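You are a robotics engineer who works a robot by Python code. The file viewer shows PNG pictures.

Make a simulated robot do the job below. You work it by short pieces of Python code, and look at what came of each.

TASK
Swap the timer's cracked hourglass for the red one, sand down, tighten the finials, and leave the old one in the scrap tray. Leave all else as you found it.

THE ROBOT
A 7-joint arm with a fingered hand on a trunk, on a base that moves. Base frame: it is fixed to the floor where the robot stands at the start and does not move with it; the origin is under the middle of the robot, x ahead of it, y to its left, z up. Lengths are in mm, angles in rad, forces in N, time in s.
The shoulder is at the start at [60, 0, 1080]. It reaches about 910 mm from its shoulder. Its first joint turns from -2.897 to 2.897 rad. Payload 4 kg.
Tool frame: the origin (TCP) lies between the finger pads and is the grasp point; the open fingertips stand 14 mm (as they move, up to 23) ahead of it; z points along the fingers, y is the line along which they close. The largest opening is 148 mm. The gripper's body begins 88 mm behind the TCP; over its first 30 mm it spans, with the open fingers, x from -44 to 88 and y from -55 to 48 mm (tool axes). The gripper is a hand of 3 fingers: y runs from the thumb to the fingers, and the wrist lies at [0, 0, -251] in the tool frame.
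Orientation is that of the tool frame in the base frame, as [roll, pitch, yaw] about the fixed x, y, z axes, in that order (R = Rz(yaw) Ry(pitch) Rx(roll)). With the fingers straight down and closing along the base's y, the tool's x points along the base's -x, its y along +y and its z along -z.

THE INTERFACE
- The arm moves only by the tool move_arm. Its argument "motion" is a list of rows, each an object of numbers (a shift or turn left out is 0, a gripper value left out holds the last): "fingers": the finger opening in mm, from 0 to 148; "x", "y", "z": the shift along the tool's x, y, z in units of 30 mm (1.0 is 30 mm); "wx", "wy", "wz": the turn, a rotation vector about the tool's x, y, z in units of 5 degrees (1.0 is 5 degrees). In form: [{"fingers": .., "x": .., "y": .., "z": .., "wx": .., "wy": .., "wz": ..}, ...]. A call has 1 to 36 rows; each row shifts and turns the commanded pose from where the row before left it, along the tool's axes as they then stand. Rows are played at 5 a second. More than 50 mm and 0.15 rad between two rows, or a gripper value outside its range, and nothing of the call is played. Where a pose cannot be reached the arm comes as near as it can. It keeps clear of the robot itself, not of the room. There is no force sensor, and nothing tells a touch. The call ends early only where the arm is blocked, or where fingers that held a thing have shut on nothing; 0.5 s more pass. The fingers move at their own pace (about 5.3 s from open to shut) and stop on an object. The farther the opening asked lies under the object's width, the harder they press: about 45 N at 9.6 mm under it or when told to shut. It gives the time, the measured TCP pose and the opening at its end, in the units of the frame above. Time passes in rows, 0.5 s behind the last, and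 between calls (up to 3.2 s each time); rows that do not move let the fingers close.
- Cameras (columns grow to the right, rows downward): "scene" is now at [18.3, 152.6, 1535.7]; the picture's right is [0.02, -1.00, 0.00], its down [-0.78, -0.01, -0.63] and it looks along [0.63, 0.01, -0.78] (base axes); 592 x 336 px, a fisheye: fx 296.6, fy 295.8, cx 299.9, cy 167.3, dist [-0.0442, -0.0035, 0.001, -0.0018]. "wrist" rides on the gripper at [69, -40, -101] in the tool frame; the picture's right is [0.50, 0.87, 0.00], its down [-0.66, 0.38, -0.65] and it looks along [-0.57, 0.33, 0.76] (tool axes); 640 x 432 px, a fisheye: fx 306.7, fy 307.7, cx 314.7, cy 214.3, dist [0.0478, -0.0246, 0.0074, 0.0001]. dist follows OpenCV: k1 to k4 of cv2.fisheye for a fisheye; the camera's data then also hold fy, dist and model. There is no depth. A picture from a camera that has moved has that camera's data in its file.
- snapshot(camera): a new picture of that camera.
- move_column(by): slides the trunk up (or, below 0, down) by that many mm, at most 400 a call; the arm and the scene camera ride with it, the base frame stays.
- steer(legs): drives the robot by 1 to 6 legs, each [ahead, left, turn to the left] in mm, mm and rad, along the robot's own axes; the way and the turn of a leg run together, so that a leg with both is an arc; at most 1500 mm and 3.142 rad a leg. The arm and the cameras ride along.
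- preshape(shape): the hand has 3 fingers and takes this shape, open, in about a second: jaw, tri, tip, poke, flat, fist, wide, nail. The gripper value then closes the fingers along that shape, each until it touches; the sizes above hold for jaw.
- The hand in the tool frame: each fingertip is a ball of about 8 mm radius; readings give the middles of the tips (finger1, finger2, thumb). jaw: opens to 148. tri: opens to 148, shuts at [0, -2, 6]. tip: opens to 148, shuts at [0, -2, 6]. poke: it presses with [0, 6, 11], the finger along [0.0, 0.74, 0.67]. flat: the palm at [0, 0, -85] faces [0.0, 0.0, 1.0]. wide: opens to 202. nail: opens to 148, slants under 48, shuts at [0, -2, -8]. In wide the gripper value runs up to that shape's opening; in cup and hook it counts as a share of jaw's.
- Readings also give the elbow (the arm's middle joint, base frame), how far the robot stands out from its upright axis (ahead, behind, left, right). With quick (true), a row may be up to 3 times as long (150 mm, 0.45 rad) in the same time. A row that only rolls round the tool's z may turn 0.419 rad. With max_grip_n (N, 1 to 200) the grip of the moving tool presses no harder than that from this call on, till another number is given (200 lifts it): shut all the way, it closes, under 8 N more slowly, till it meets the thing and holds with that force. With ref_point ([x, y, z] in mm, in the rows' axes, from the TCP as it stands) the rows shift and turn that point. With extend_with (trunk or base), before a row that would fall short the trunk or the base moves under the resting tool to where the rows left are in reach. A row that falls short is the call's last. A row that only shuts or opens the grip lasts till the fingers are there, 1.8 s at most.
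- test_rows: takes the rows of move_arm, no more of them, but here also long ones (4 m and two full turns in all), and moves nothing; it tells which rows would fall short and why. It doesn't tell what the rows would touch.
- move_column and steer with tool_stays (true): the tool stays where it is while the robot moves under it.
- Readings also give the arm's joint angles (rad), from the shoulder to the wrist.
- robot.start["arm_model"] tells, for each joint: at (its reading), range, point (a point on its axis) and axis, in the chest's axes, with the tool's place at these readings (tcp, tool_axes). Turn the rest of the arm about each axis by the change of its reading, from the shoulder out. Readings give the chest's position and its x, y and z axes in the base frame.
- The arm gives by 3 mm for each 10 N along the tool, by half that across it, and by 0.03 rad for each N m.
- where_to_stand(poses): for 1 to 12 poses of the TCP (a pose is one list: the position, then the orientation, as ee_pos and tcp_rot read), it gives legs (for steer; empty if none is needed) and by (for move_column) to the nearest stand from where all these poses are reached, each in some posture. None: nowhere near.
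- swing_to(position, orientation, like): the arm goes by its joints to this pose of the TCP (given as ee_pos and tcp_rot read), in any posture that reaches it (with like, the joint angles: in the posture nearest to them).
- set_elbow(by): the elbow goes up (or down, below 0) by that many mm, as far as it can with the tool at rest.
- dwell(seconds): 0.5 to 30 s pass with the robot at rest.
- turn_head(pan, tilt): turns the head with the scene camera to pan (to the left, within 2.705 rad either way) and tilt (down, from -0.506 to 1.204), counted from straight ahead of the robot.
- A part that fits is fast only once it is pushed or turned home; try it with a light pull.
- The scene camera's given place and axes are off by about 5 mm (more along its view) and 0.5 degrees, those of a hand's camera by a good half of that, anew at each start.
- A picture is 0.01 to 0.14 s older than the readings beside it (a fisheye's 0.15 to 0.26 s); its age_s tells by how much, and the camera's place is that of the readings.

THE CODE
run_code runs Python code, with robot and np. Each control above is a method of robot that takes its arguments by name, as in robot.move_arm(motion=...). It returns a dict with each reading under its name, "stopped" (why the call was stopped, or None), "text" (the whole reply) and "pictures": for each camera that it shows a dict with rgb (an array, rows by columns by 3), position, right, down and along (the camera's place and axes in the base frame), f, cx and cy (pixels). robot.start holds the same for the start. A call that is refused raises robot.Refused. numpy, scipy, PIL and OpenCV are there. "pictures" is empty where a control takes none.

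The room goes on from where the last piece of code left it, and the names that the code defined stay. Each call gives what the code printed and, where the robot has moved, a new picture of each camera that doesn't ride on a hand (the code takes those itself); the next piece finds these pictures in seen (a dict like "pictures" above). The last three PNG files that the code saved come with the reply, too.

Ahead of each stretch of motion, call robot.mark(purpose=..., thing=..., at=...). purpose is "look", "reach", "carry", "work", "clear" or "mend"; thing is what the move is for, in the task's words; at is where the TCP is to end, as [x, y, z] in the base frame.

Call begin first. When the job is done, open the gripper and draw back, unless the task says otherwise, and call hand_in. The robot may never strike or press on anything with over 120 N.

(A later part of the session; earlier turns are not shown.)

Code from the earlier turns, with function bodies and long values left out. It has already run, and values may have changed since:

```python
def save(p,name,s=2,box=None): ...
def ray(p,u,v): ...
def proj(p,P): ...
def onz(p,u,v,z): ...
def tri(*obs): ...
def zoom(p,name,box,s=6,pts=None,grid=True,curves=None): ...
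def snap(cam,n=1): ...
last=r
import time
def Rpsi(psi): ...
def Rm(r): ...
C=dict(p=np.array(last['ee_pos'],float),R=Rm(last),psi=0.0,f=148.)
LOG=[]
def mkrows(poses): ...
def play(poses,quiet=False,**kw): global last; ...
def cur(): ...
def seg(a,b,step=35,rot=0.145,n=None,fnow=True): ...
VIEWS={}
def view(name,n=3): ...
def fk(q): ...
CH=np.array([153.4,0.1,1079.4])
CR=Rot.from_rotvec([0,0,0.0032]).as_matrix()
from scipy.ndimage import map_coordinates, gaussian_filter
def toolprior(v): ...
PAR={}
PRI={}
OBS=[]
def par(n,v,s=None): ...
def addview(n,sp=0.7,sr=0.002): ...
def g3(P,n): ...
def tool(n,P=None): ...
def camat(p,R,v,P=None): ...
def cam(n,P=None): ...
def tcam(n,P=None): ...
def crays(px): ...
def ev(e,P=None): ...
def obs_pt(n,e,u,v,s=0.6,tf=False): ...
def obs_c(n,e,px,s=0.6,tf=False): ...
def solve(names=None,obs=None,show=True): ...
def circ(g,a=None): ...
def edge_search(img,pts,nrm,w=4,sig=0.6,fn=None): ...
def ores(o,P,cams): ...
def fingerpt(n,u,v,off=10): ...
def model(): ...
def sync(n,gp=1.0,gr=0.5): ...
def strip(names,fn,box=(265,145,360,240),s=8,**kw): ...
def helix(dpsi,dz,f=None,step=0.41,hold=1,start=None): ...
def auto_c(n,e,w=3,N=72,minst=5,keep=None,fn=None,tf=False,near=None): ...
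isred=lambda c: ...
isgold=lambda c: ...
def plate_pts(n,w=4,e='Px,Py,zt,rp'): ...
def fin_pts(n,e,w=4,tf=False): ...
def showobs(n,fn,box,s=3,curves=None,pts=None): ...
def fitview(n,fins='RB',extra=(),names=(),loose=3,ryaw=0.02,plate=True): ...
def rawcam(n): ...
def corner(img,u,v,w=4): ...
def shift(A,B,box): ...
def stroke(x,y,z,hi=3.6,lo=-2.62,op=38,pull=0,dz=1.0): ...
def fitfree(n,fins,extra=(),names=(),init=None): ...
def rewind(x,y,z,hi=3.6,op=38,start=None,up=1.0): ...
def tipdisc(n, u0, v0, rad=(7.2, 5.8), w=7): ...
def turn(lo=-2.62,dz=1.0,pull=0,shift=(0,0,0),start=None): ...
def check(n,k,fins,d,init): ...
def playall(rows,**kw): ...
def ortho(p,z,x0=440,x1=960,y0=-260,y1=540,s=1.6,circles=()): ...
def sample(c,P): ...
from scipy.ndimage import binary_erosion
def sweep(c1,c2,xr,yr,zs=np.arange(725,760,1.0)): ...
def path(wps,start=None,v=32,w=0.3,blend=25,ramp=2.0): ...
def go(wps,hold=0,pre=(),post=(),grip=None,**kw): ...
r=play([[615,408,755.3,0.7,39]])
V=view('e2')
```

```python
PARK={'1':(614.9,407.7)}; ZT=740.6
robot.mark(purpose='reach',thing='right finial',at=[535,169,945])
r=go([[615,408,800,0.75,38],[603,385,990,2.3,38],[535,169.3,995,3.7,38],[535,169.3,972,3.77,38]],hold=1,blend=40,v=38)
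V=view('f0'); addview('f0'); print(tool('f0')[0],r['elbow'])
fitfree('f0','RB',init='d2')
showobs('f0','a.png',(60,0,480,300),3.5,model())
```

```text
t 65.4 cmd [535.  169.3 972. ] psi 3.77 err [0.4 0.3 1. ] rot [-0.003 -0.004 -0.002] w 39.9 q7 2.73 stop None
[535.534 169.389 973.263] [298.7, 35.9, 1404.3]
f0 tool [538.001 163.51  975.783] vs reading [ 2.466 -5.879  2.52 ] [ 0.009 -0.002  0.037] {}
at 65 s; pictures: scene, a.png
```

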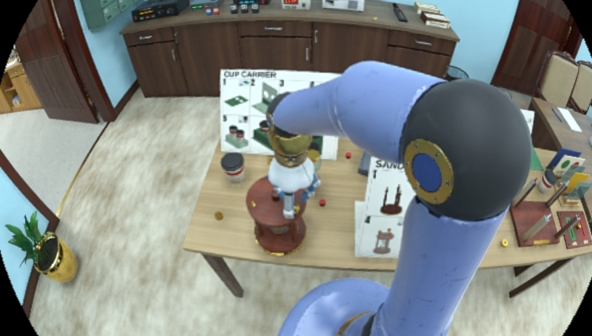

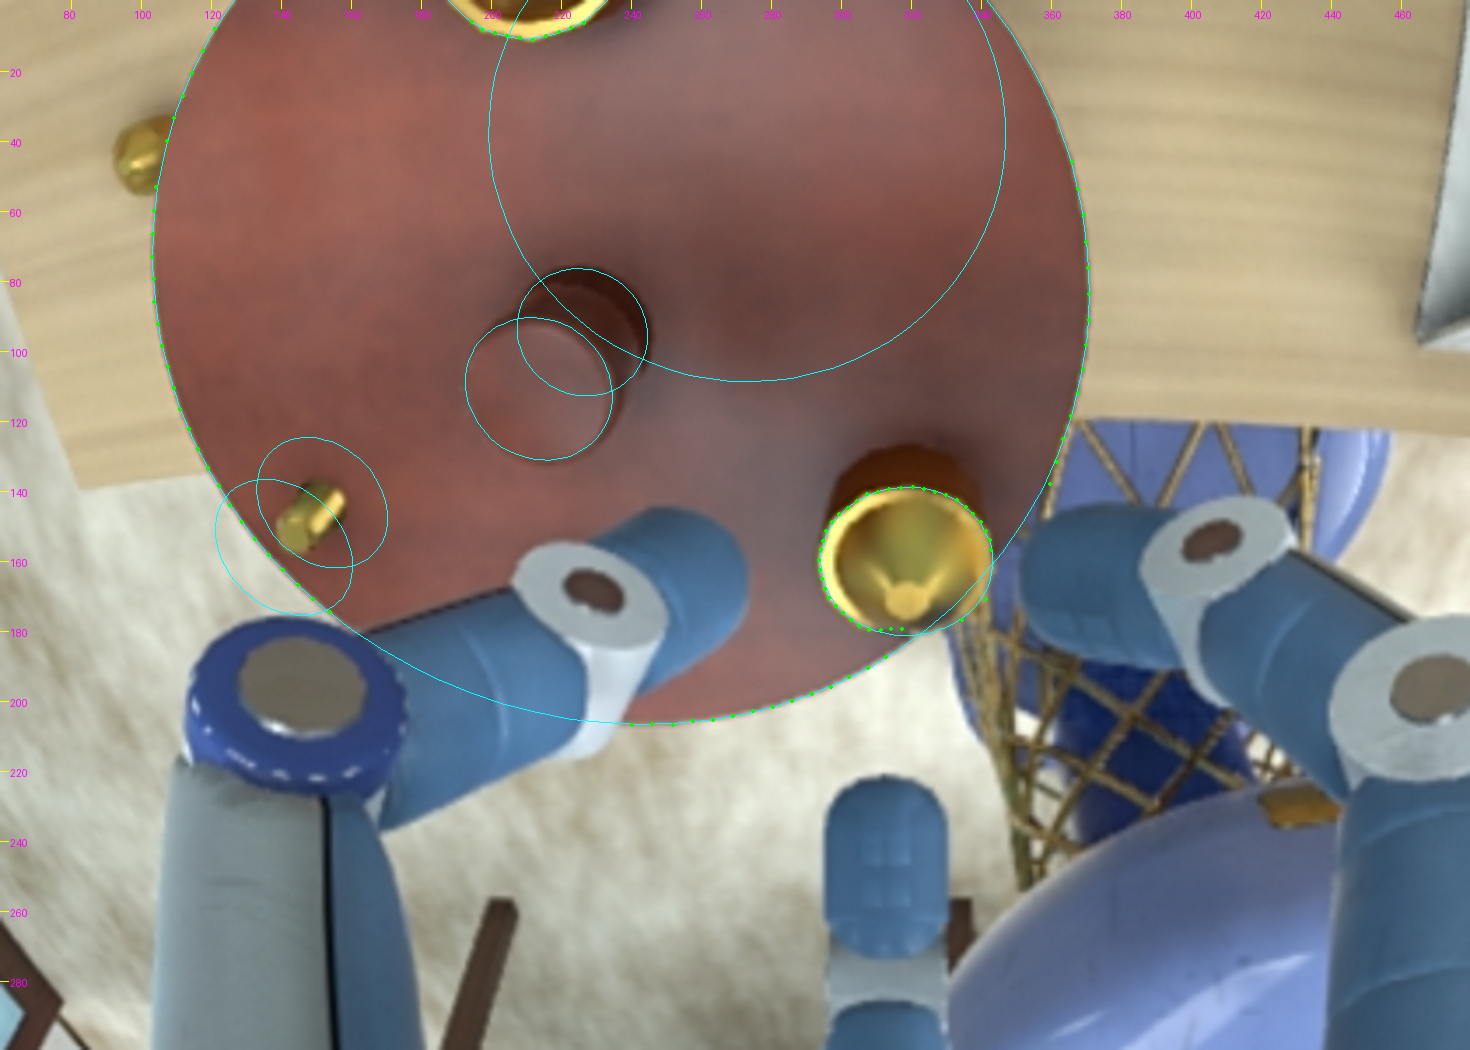

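```python
def tight(n,sz=1.0):
    PRI[n+'.r0']=(0,0.002);PRI[n+'.r1']=(0,0.002);PRI[n+'.p2']=(0,sz)
for n in ('f0','d0','d1','d2','b0','c0','b1'): tight(n)
PRI['f0.p2']=(0.5,1.5)
obs_pt('f0','Rx,Ry,zf',*tipdisc('f0',318.5,171,(6.3,5.3),3))
OBS[:]=[o for o in OBS if o['n'] not in('b3','c1','c2','c3') and 'd5' not in o['e']]
def used(obs):
    import re
    s=set(['hp0','hp1','hp2','hr0','hr1','hr2'])
    for o in obs:
        s|=set(re.findall(r'[A-Za-z_][A-Za-z_0-9]*',o['e']))&set(PAR)
        if not o['tf']: s|={o['n']+'.%s%d'%(k,i) for k in 'pr' for i in range(3)}
    return [k for k in PAR if k in s]
t=time.time(); sd=solve(used(OBS)); print(time.time()-t)
n='f0';print(tool(n)[0],g3(PAR,n+'.p'),g3(PAR,n+'.r'),'R-tool',ev('Rx,Ry,zs')-tool(n)[0])
for k in 'LRB':
    d=ev('%sx-Px,%sy-Py'%(k,k)); print(k,np.linalg.norm(d),np.degrees(np.arctan2(d[1],d[0])))
zoom(cam('f0'),'a.png',(125,125,175,170),20,curves=[circ(ev('Lx,Ly,zt,3')),circ(ev('Lx,Ly,zt+10,3'))])
```

```text
cost 144.7 hp0=1.28(0.25) hr0=-1.77(1.36) hp1=0.77(0.23) hr1=-0.77(1.50) hp2=0.46(0.45) hr2=2.62(1.51) Lx=550.37(0.52) Ly=257.76(0.47) Rx=537.47(0.60) Ry=160.77(0.81) Bx=627.92(0.63) By=197.82(0.69) zs=942.39(0.78) zf=951.98(0.75) zt=927.54(0.84) rf=12.49(0.09) Kx=572.16(0.56) Ky=205.32(0.74) zk=949.85(0.98) rk=9.88(0.19) Px=571.98(0.51) Py=205.40(0.61) rp=73.05(0.45) z0=748.66(2.81) r0=77.20(0.56) rt=8.58(0.15) P_w0_0=81.95(0.30) P_w0_1=81.83(0.27) P_w0_2=81.74(0.25) P_a1_0=63.25(0.23) P_a1_1=63.73(0.26) P_a1_2=62.87(0.22) P_a2_0=42.82(0.28) P_a2_1=42.47(0.25) P_a2_2=42.91(0.25) P_a3_0=32.28(0.29) P_a3_1=31.89(0.38) P_a3_2=32.19(0.22) d2=0.86(0.74) d4=0.75(0.64)
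3.7815818786621094
[538.188 164.027 976.421] [ 2.654 -5.362  3.158] [ 0.001 -0.     0.036] R-tool [ -0.719  -3.258 -34.033]
L 56.63611729751367 112.42285652971415
R 56.415965165045044 -127.70889306821111
B 56.45285396315653 -7.721475675355796
at 65 s; pictures: a.png
```

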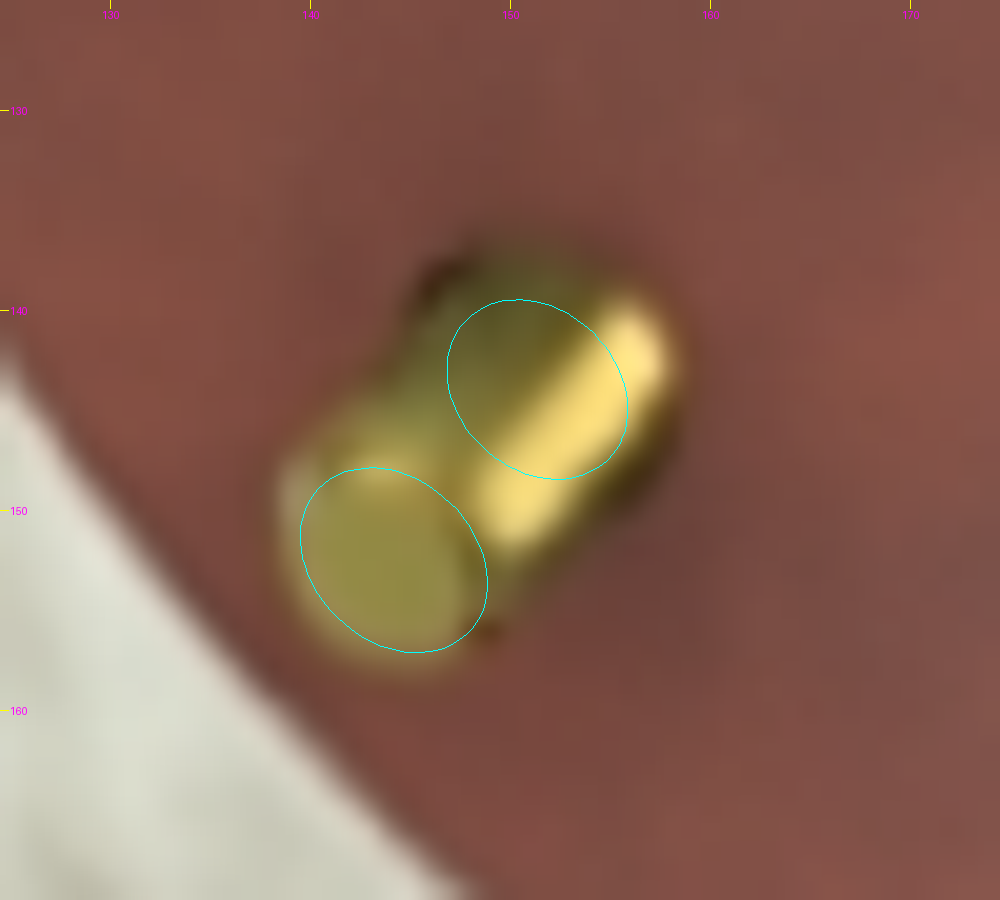

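```python
r=play([[534.6,167.2,962,3.77,35],[534.6,167.2,953,3.77,35],[534.6,167.2,948,3.77,35],[534.6,167.2,946,3.77,35],[534.6,167.2,946,3.77,35]])
def center(n,k,fins,d,init,box=(60,0,580,330)):
    view(n); addview(n); fitfree(n,fins,init=init)
    u,v=proj(cam(n),ev('%sx,%sy,zf+%f'%(k,k,d)))[0]; q=tipdisc(n,u,v,w=5)
    obs_pt(n,'%sx,%sy,zf+%f'%(k,k,d),*q); tight(n,2); solve([n+'.%s%d'%(a,i) for a in 'pr' for i in range(3)],[o for o in OBS if o['n']==n],show=False)
    showobs(n,'a.png',box,2.6,model()); e=ev('%sx,%sy,zs+%f'%(k,k,d))-tool(n)[0]; print('offs',g3(PAR,n+'.p'),g3(PAR,n+'.r'),'tip px',q,'finial-tool',e); return e
e=center('f1','R','R',0,'f0')
```

```text
t 66.4 cmd [534.6 167.2 946. ] psi 3.77 err [ 1.1 -0.1  0.6] rot [-0.003 -0.004  0.001] w 34.6 q7 2.735 stop None
f1 tool [537.376 161.389 948.586] vs reading [ 1.941 -5.619  1.373] [-0.002  0.002  0.027] {}
offs [ 1.797 -5.638  1.211] [-0.     0.     0.026] tip px [313.232 206.425] finial-tool [ 0.237 -0.6   -6.035]
at 66 s; pictures: scene, a.png
```

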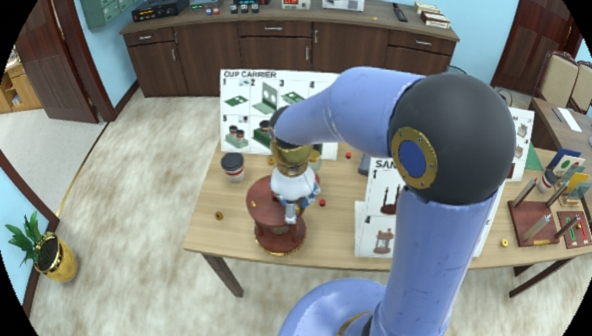

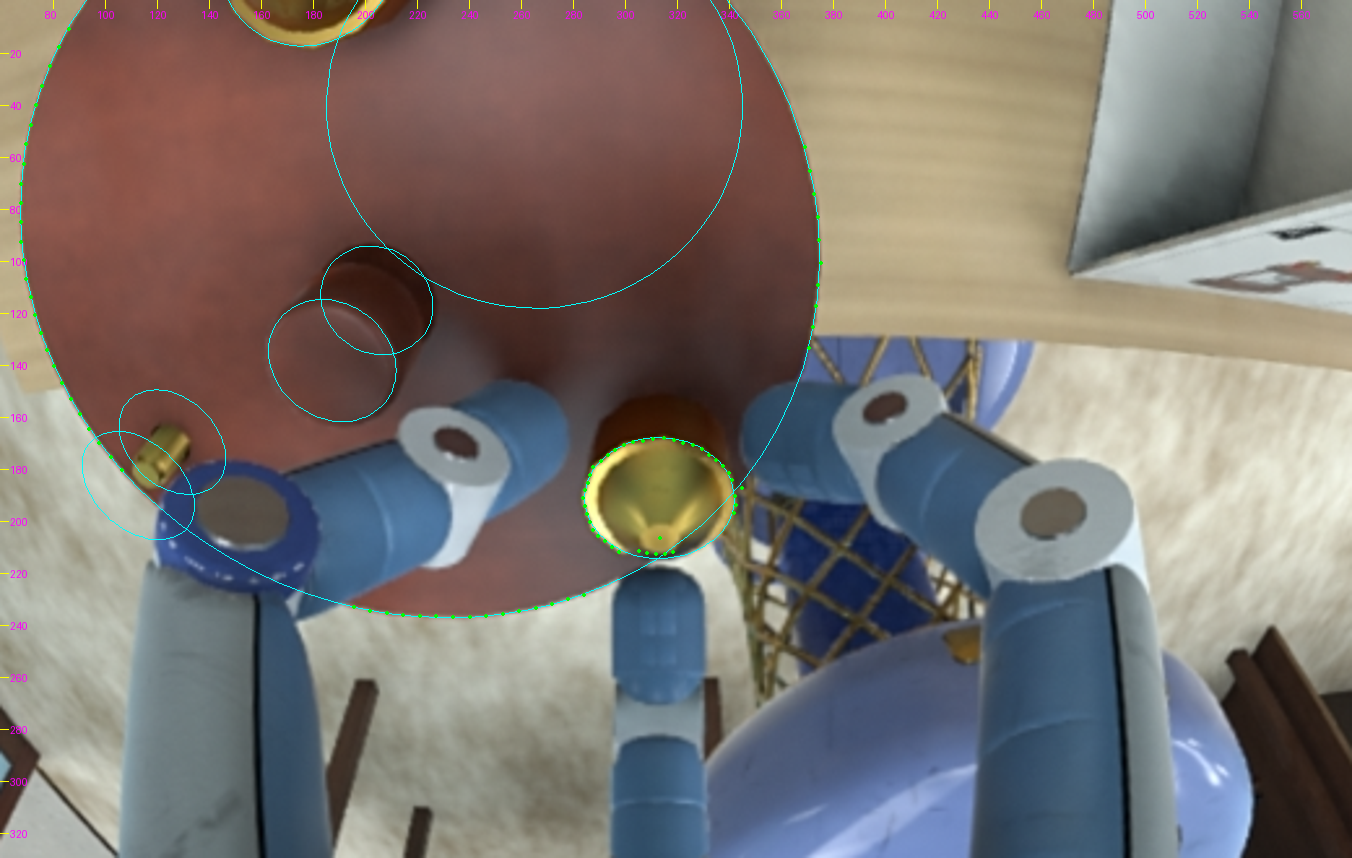

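```python
robot.mark(purpose='work',thing='right finial',at=[535,167,950])
a=np.array([534.9,166.8,943.5,3.77,35]); g=a.copy(); g[4]=0
s1=g+[0,0,0,-0.12,0]; s2=g+[0,0,0.04,-0.37,0]
rows=[a,g,s1,s2]+helix(-2.45-s2[3],0.95,start=s2,hold=0,step=0.415)
r=play(rows,max_grip_n=22)
V=view('f2',1)
r=play(rewind(534.9,166.8,945.3,hi=3.77,op=37,up=2.0))
e=center('f3','R','',1.0,'f1')
strip(['f2','f3'],'b.png',s=6,pts=[[0,0,-8]])
```

```text
t 71.5 cmd [534.9  166.8  944.49] psi -2.45 err [ 1.2  -2.    0.81] rot [-0.001  0.002  0.007] w 19.9 q7 -2.77 stop None
t 76.4 cmd [534.9 166.8 945.3] psi 3.77 err [-0.1  0.1  0.1] rot [0.002 0.001 0.001] w 37.9 q7 2.735 stop None
f3 tool [536.838 164.595 946.484] vs reading [ 1.463 -2.523  0.266] [-0.002 -0.001 -0.015] {}
offs [ 2.21  -3.148  0.107] [-0.     0.     0.002] tip px [319.948 211.824] finial-tool [-0.117 -3.201 -2.935]
at 76 s; pictures: scene, a.png, b.png
```

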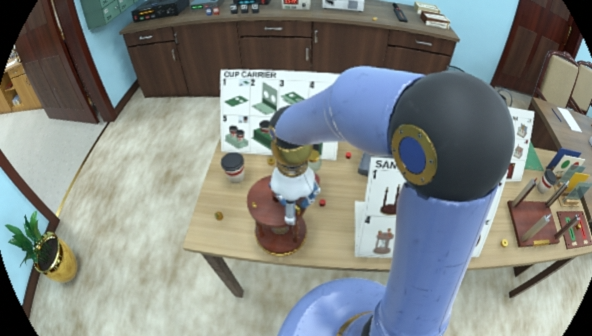

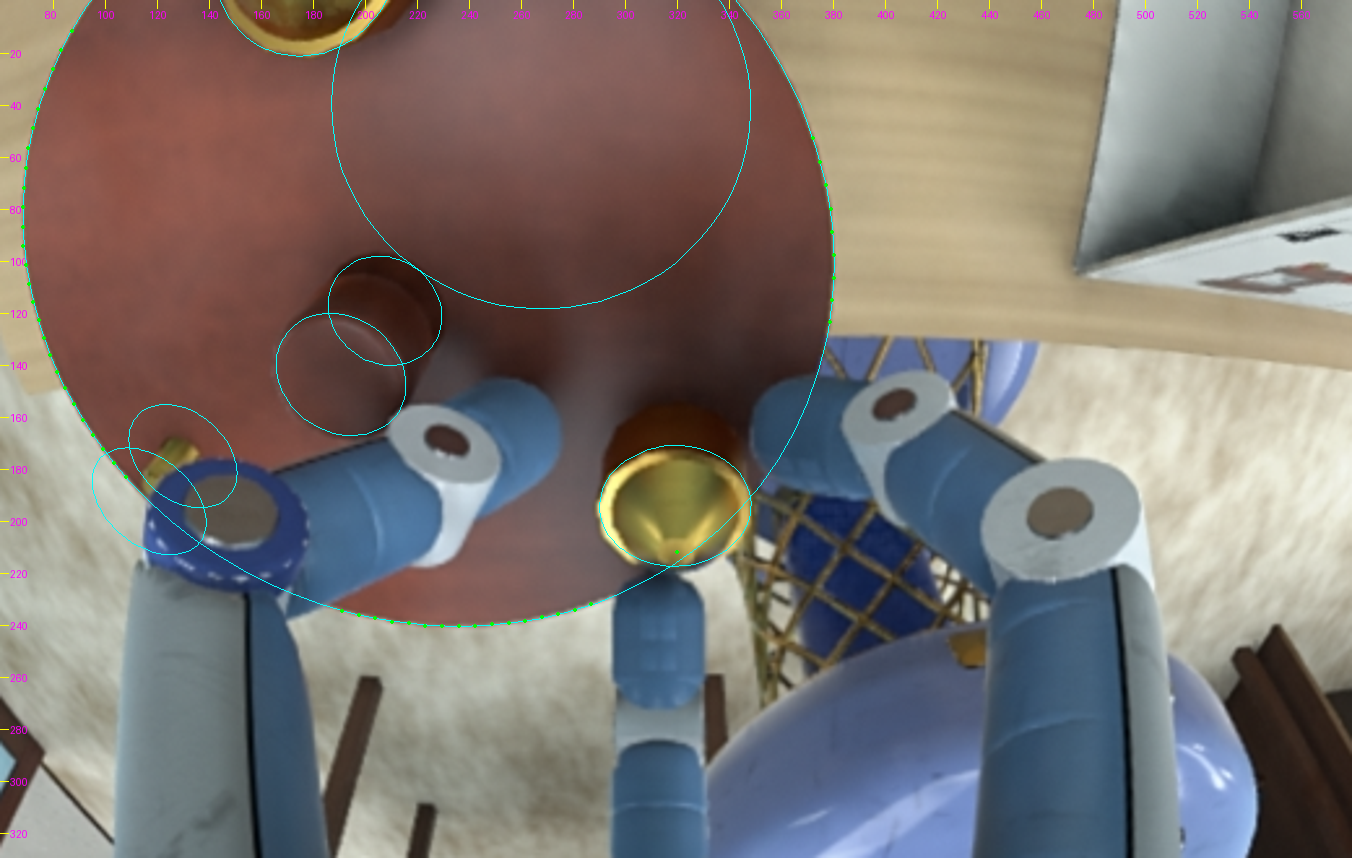

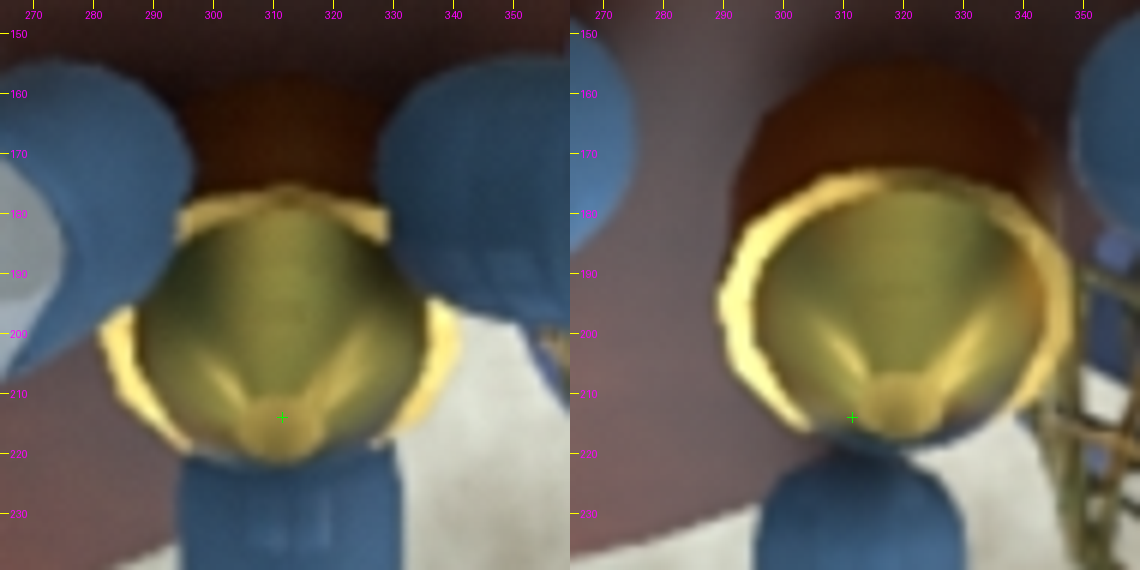

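```python
def roll(a,b,step=0.415):
    a=np.array(a,float);b=np.array(b,float);n=int(np.ceil(abs(b[3]-a[3])/step-1e-9)); out=[a+(b-a)*(i+1)/n for i in range(n)]
    for o in out:o[4]=b[4]
    return out
def tryplay(rows,**kw):
    try: return playall(rows,**kw)
    except robot.Refused as ex:
        print('refused:',str(ex)[:80]); return playall(rows,quick=True,**kw)
def unscrew_cycle(e,lo,drift,zoff=2.2,last_=False,op=38):
    a=cur(); hi=a[3]; sh=np.array([e[0],e[1],np.clip(e[2]+zoff,-1.5,1.5)]); rows=[]
    if np.linalg.norm(sh)>0.7: a[:3]+=sh; rows.append(a.copy())
    g=a.copy(); g[4]=0; b=g+np.r_[drift,1.0,lo-hi,0]; rows+=[g]+roll(g,b)
    if last_: rows+=[b+[0,0,3.5,0,0]]*2
    else:
        o=b.copy(); o[4]=op; t=a+[0,0,1.0,0,0]; t[4]=op
        rows+=[o]+roll(o,t)+[t]
    return tryplay(rows,max_grip_n=15)
drift=np.array([0,2.3])
for i in (2,3,4):
    r=unscrew_cycle(e,-2.45,drift,op=37)
    e=center('f%d'%(i+2),'R','',i*0.99,'f%d'%(i+1))
    if r['stopped'] or np.abs(e[:2]).max()>3.5: break
    drift=drift-0.5*e[:2]
```

```text
t 85.0 cmd [534.783 163.599 945.565] psi 3.77 err [0.217 0.901 0.635] rot [ 0.     0.003 -0.003] w 36.9 q7 2.728 stop None
f4 tool [532.384 165.534 946.074] vs reading [-3.675  1.544 -0.899] [-0.003 -0.004  0.021] {}
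offs [-4.151  1.807 -0.973] [ 0.    -0.002  0.008] tip px [317.886 200.613] finial-tool [ 5.561 -5.027 -1.631]
at 85 s; pictures: scene, a.png
```

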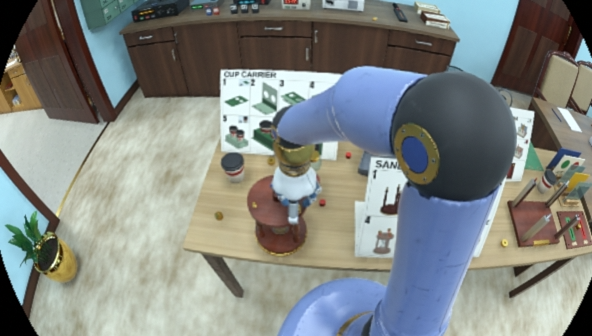

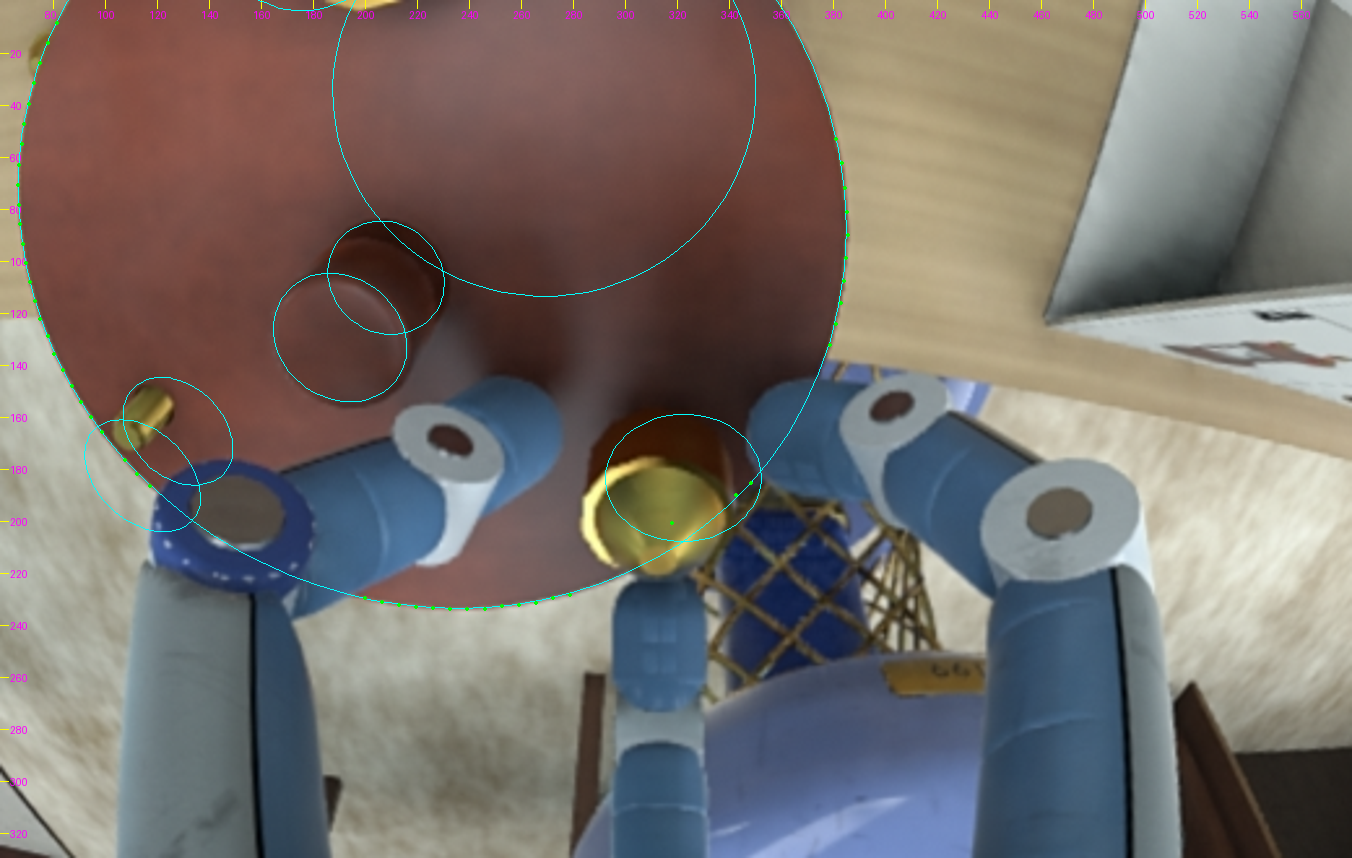

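```python
def finial_in_tool(n,z0=2.0):
    # shoulder ring in the tool frame, for a given height
    c=tcam(n); im=gaussian_filter(c['rgb'].astype(float),(.6,.6,0)); G=im[...,1]-im[...,2]; a=np.radians(-30+np.linspace(-110,110,45)); best=None
    for x in np.arange(-6,6.1,.5):
        for y in np.arange(-6,6.1,.5):
            pi=proj(c,circ([x,y,z0,11.7],a));po=proj(c,circ([x,y,z0,13.5],a))
            s=np.clip(map_coordinates(G,pi[:,::-1].T,order=1)-map_coordinates(G,po[:,::-1].T,order=1),-20,25).mean()
            if best is None or s>best[0]: best=(s,x,y)
    par('tx',best[1]);par('ty',best[2]);par('tz',z0)
    q=fin_pts(n,'tx,ty,tz,rf',2.5,tf=True); q=q[q[:,1]<proj(c,ev('tx,ty,tz'))[0,1]+14]
    return q,best
def center(n,k,fins,d,init=None,box=(60,0,580,330),new=True):
    if new: view(n)
    addview(n); v=VIEWS[n]; z0=v['tp'][2]-PAR['zs']-d
    q,b=finial_in_tool(n,z0); F=v['tp']+v['tR']@np.array([b[1],b[2],z0]); 
    PAR[n+'.p0']=PAR[k+'x']-F[0];PAR[n+'.p1']=PAR[k+'y']-F[1]
    im=v['rgb'].astype(float); red=((im[...,0]>1.17*im[...,1])&(im[...,1]<1.22*im[...,2]+4)).astype(float); sc=[]; ys=np.arange(-.4,.4,.01)
    for y in ys:
        PAR[n+'.r2']=y; c=cam(n); f=lambda e:map_coordinates(red,proj(c,circ(ev(e)))[:,::-1].T,order=1).sum(); sc.append(f('Px,Py,zt,rp-2')-f('Px,Py,zt,rp+2'))
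    PAR[n+'.r2']=ys[np.argmax(gaussian_filter(np.array(sc),2))]
    fitfree(n,fins,[('%sx,%sy,zs+%f,rf'%(k,k,d),q)])
    tight(n,2); solve([n+'.%s%d'%(a,i) for a in 'pr' for i in range(3)],[o for o in OBS if o['n']==n],show=False)
    showobs(n,'a.png',box,2.6,model()); e=ev('%sx,%sy,zs+%f'%(k,k,d))-tool(n)[0]; print('offs',g3(PAR,n+'.p'),g3(PAR,n+'.r'),'finial-tool',e); return e
e=center('f4','R','',1.98,new=False)
```

```text
f4 tool [538.95  160.609 946.404] vs reading [ 2.891 -3.38  -0.568] [-0.001  0.008  0.153] {}
offs [ 2.691 -3.414 -0.76 ] [-0.001  0.002  0.155] finial-tool [-1.281  0.194 -1.844]
at 85 s; pictures: a.png
```

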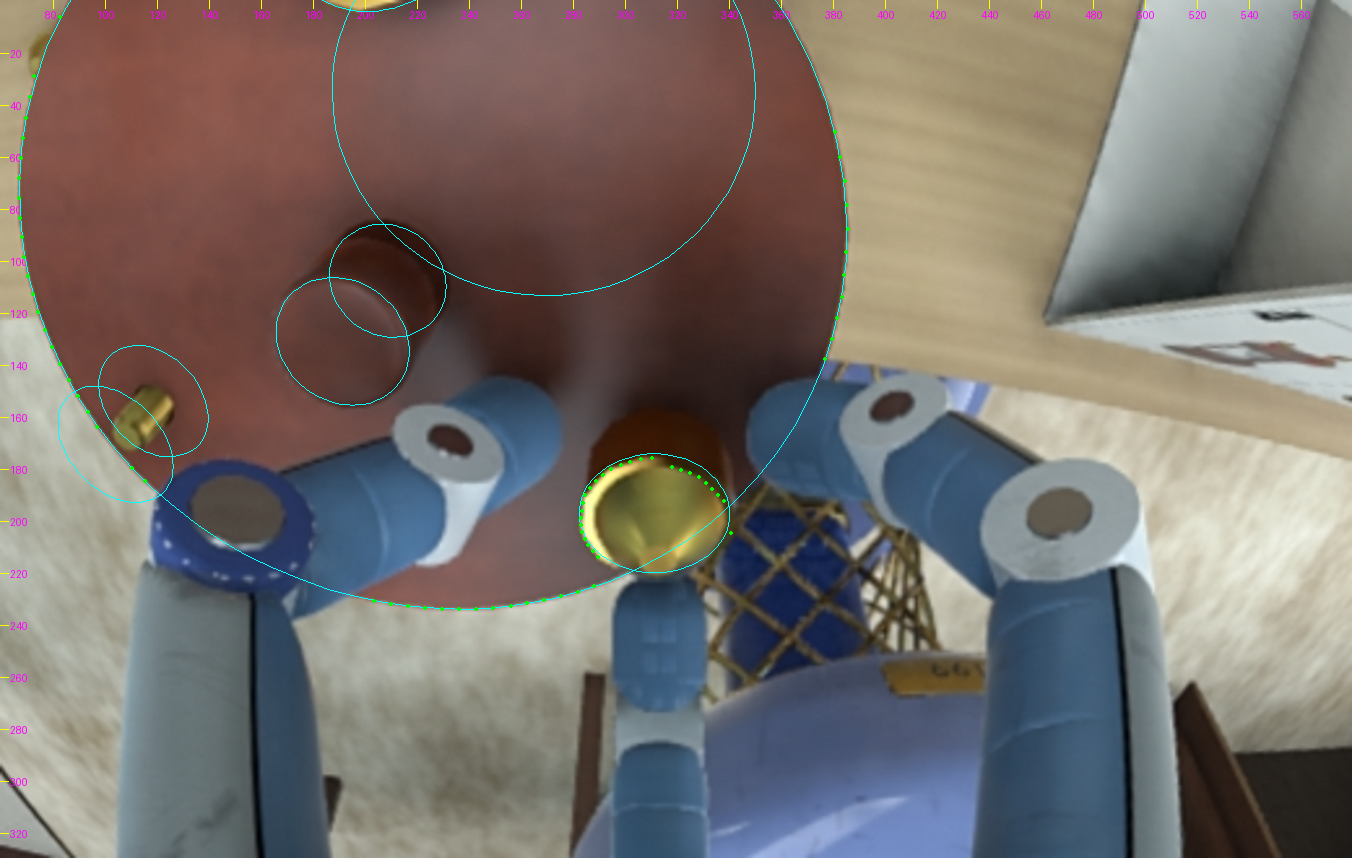

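```python
ok=True
for i in (3,4):
    r=unscrew_cycle(e*[.7,.7,1],-2.45,drift,op=37)
    e=center('f%d'%(i+2),'R','',i*0.99)
    if r['stopped'] or np.abs(e[:2]).max()>3.5: ok=False;break
if ok:
    r=unscrew_cycle(e*[.7,.7,1],-2.5,drift,last_=True)
    view('f7'); strip(['f6','f7'],'b.png',s=6,pts=[[0,0,-8]])
    e=center('f7','R','',tool('f6')[0][2]*0+VIEWS['f7']['mp'][2]-PAR['zs']-1.8,new=False)
```

```text
t 93.9 cmd [533.887 163.735 946.921] psi 3.77 err [-1.387 -0.835  2.679] rot [-0.001  0.002 -0.001] w 36.6 q7 2.73 stop None
f5 tool [537.868 160.471 949.072] vs reading [ 3.922 -2.707 -0.523] [0.006 0.004 0.006] {}
offs [ 4.114 -2.728 -0.226] [0.001 0.    0.014] finial-tool [-0.591  0.319 -4.01 ]
t 102.9 cmd [533.473 163.959 946.421] psi 3.77 err [ 0.327 -1.259  3.379] rot [-0.     0.    -0.004] w 36.7 q7 2.728 stop None
f6 tool [539.989 159.939 948.593] vs reading [ 5.965 -3.346 -1.155] [0.003 0.005 0.028] {}
offs [ 6.011 -3.362 -1.072] [-0.     0.001  0.034] finial-tool [-2.565  0.847 -2.328]
t 108.1 cmd [531.677 166.851 950.793] psi -2.50 err [-0.077  2.149  4.807] rot [-0.001 -0.     0.002] w 19.0 q7 -2.854 stop None
f7 tool [538.191 162.001 954.344] vs reading [ 6.081 -6.374 -0.506] [-0.01  -0.033  0.112] {}
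offs [ 6.195 -6.29  -0.502] [ 0.001 -0.014  0.09 ] finial-tool [-0.836 -1.316 -0.549]
at 108 s; pictures: scene, b.png, a.png
```

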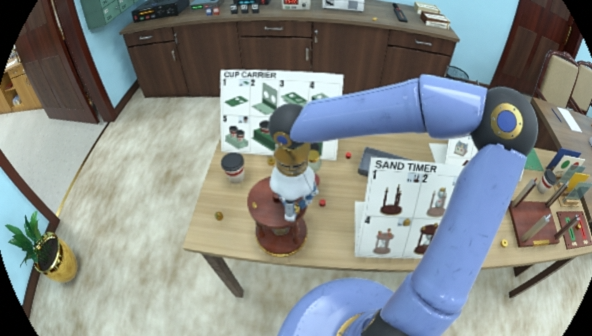

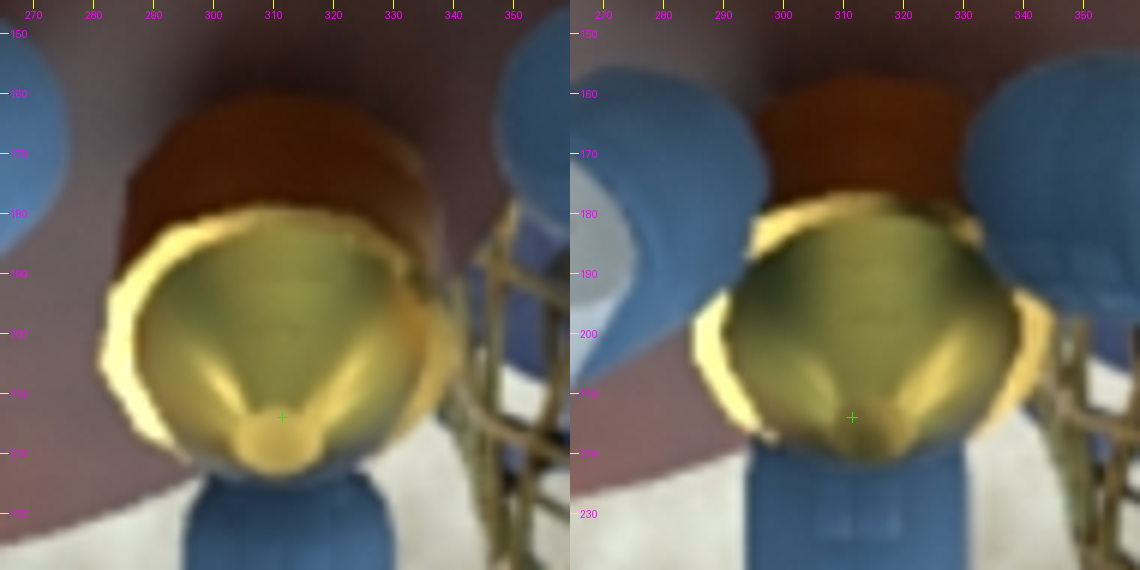

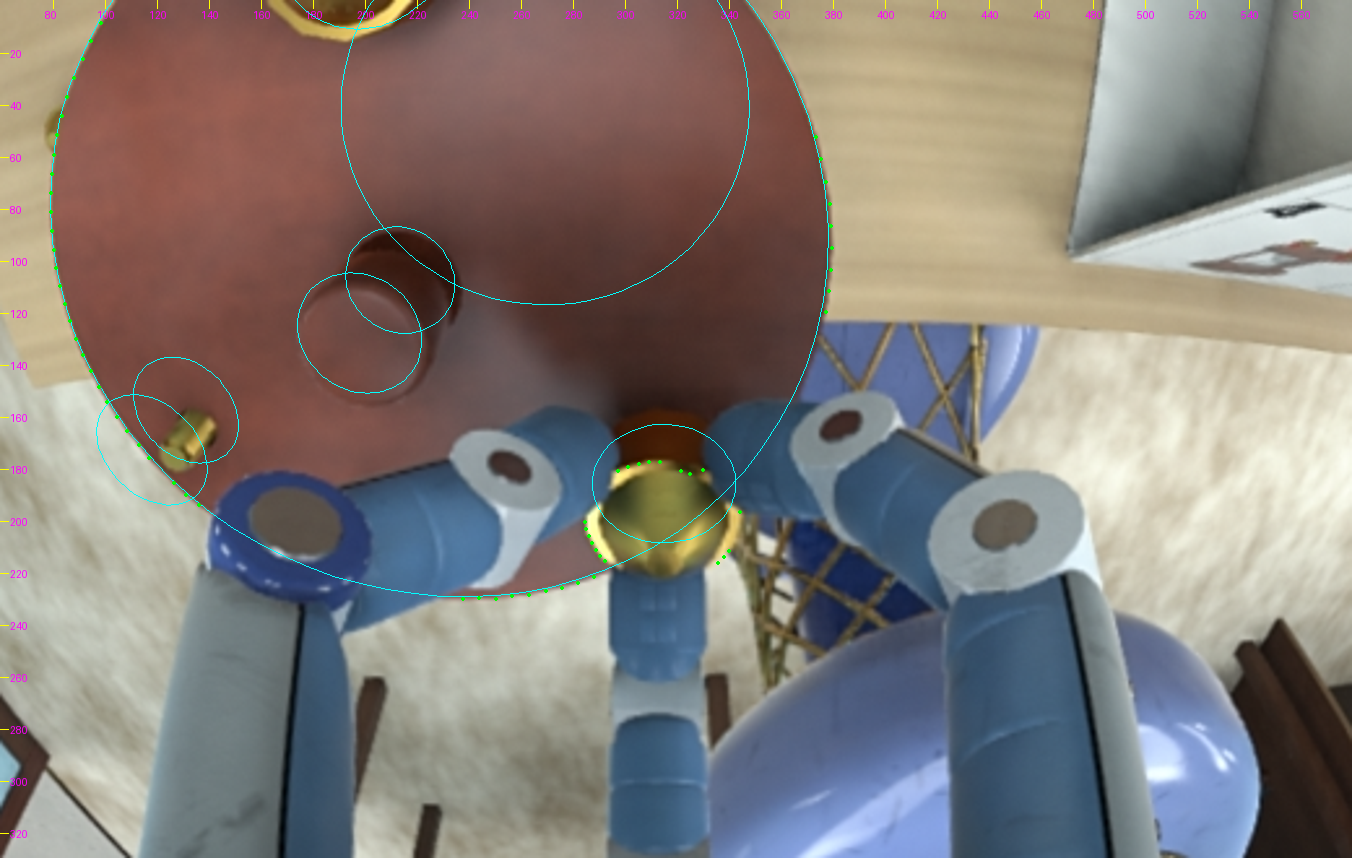

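```python
PAR['d5']=10; PAR['f7.r2']=0.03
fitfree('f7','B',[('Lx,Ly,zt+10.7',126.5,174.5),('Rx,Ry,zf+d5',313,216.3)],['d5'])
print(last['text'])
for c,r_ in LOG[-8:]: print(c['p'],np.array(r_['ee_pos'])-c['p'],r_['chest position'])
showobs('f7','a.png',(60,0,580,330),2.6,model())
```

```text
f7 tool [538.132 163.184 953.487] vs reading [ 6.023 -5.192 -1.363] [0.013 0.001 0.05 ] {'d5': (np.float64(10.25), np.float64(0.72))}
clock: 108.1
ee_pos: [531.6, 169.0, 955.6]
tcp_rot: [3.141, -0.001, -0.64]
width: 19.0
shape: jaw
fingertips: [[15.2, 9.0, 6.1], [-15.4, 8.6, 5.9], [-0.8, -16.6, 5.8]]
joint angles: [0.649, 0.675, 1.445, 2.138, -0.791, 1.065, -2.854]
elbow: [406.8, -102.0, 1340.3]
joints allow a turn about the tool's z of: [6.283, -0.524]
trunk travel left (down, up): [-515.0, 75.0]
robot x, y, heading: [154.2, 2.3, 0.001]
stands out: [488.0, 289.0, 330.0, 262.0]
chest position: [152.5, 0.8, 1079.5]
chest axes: [[1.0, 0.0033, 0.0], [-0.0033, 1.0, -0.0001], [0.0, 0.0001, 1.0]]
head pan, tilt: [0.019, 0.888]
[535.  169.3 972. ] [0.4 0.3 1. ] [152.9, 0.8, 1078.5]
[534.6 167.2 946. ] [ 1.1 -0.1  0.6] [152.8, 0.6, 1078.5]
[534.9  166.8  944.49] [ 1.2  -2.    0.81] [152.4, -0.2, 1079.9]
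[534.9 166.8 945.3] [-0.1  0.1  0.1] [152.2, -0.1, 1079.8]
[534.783 163.599 945.565] [0.217 0.901 0.635] [152.1, -0.1, 1079.8]
[533.887 163.735 946.921] [-1.387 -0.835  2.679] [152.2, -0.1, 1079.4]
[533.473 163.959 946.421] [ 0.327 -1.259  3.379] [152.2, 0.0, 1079.6]
[531.677 166.851 950.793] [-0.077  2.149  4.807] [152.5, 0.8, 1079.5]
at 108 s; pictures: a.png
```

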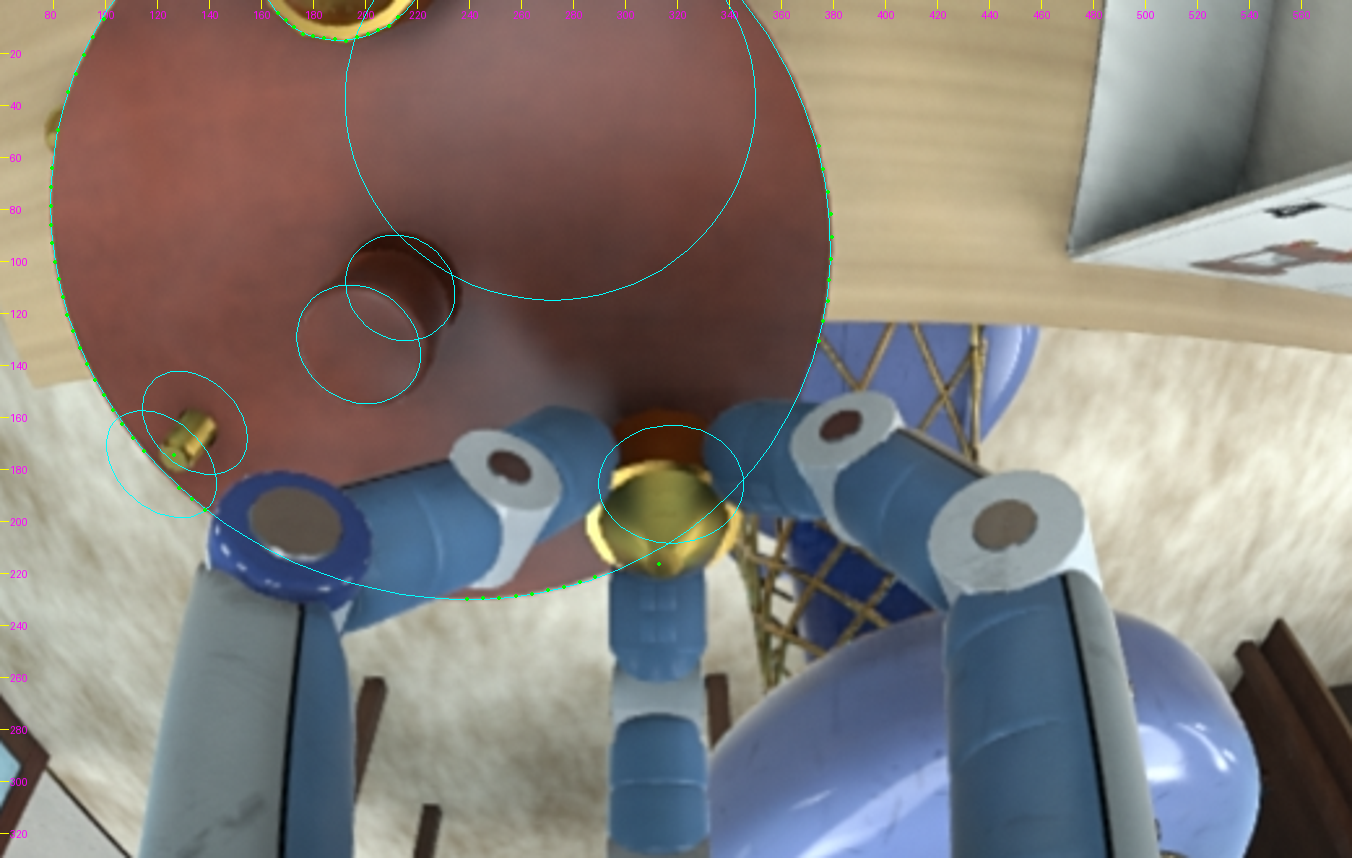

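```python
def meas():
    pp,RR=fk(last['joint angles']); return (2*np.array(last['ee_pos'])+CH+CR@pp)/3
def rsync(g=1.0): C['p']=C['p']+g*(meas()-C['p'])
def park(x,y,name,key):
    robot.mark(purpose='carry',thing=name,at=[x,y,757])
    a=cur()
    r=go([[a[0],a[1],992,a[3]+0.15,0],[x,y-10,985,-0.4,0],[x,y,860,0.5,0],[x,y,775,0.7,0]],hold=0)
    if r['stopped']: return
    n='pk'+key; view(n); addview(n); q=tipdisc(n,312,215,w=8); o,d=ray(tcam(n),*q); s=-(o[:2]@d[:2])/(d[:2]@d[:2]); tz=(o+s*d)[2]; print('tip',q,'tool z',tz)
    if abs(tz+8.5)>3: strip([n],'b.png'); return
    zc=ZT+tz+24.5; C['p']=tool(n)[0].copy()
    r=play([[x,y,zc+10,0.7,0],[x,y,zc+4,0.7,0],[x,y,zc+0.5,0.7,0],[x,y,zc-1.3,0.7,0]])
    print('contact z',zc,'now',meas())
    robot.mark(purpose='clear',thing=name,at=[x,y,800])
    r=play([[x,y,zc-1.3,0.7,38]]); view(n+'b'); addview(n+'b'); q=tipdisc(n+'b',312,215,w=8); PARK[key]=onz(cam(n+'b'),*q,ZT+24.5)[:2]; print(PARK); strip([n,n+'b'],'b.png',s=6,pts=[[0,0,-8.5]])
rsync(0.7)
park(560,452,'right finial','2')
```

```text
t 112.3 cmd [560. 452. 775.] psi 0.70 err [ 0.2 -2.6 -1.1] rot [-0.001  0.001 -0.001] w 19.1 q7 0.311 stop None
tip [315.5 217. ] tool z -9.760861191850168
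t 113.5 cmd [560.    452.    754.039] psi 0.70 err [-0.8    1.9    3.461] rot [-0.001  0.001 -0.001] w 19.1 q7 0.314 stop None
contact z 755.3391388081499 now [559.976 453.611 757.386]
t 114.8 cmd [560.    452.    754.039] psi 0.70 err [-0.1    0.3    1.761] rot [-0.001  0.004 -0.001] w 36.9 q7 0.314 stop None
{'1': (614.9, 407.7), '2': array([561.299, 453.946])}
at 115 s; pictures: scene, b.png
```

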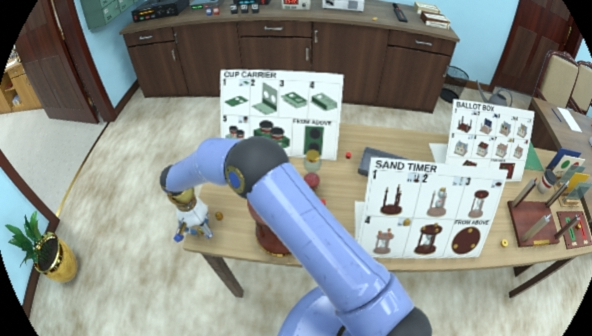

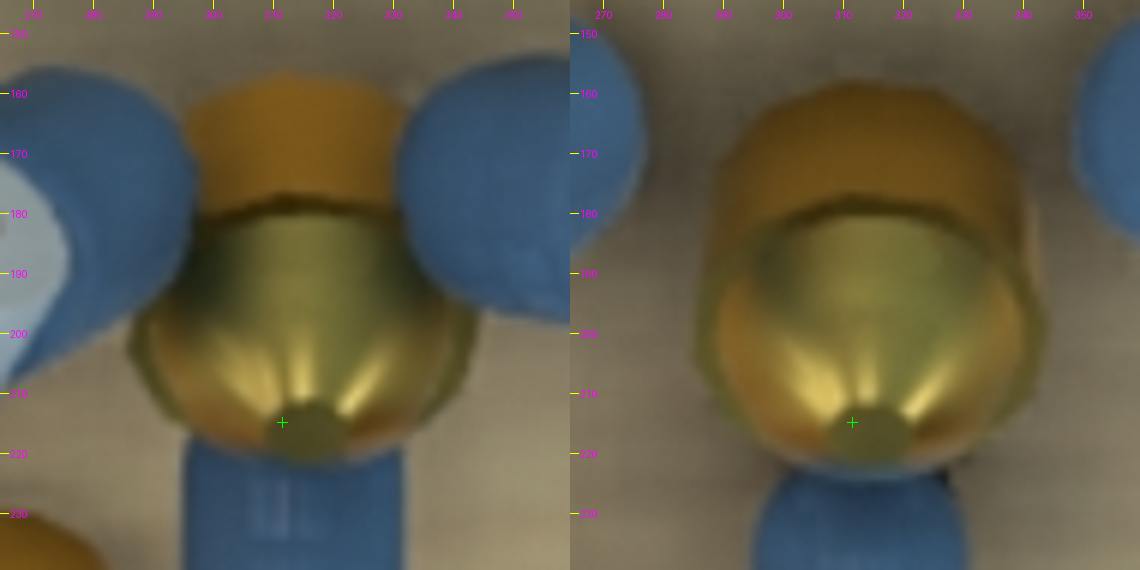

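```python
robot.mark(purpose='reach',thing='rear finial',at=[623,199,945])
r=go([[560,452,800,0.75,37],[570,410,990,2.3,37],[623.4,199,997,3.7,37],[623.4,199,970,3.8,37]],hold=1,blend=40,v=38)
V=view('g0'); addview('g0'); print(tool('g0')[0],r['elbow'])
PAR['g0.p0']=4.5;PAR['g0.p1']=-1;PAR['g0.r2']=0.04
fitfree('g0','B')
showobs('g0','a.png',(100,0,520,330),3.3,model())
```

```text
t 118.3 cmd [623.4 199.  970. ] psi 3.80 err [-0.3  0.3  1.5] rot [ 0.002 -0.002 -0.002] w 36.5 q7 2.58 stop None
[623.06  198.87  972.077] [353.2, 97.5, 1371.5]
g0 tool [624.706 197.277 970.489] vs reading [ 1.646 -1.592 -1.588] [0.012 0.002 0.036] {}
at 118 s; pictures: scene, a.png
```

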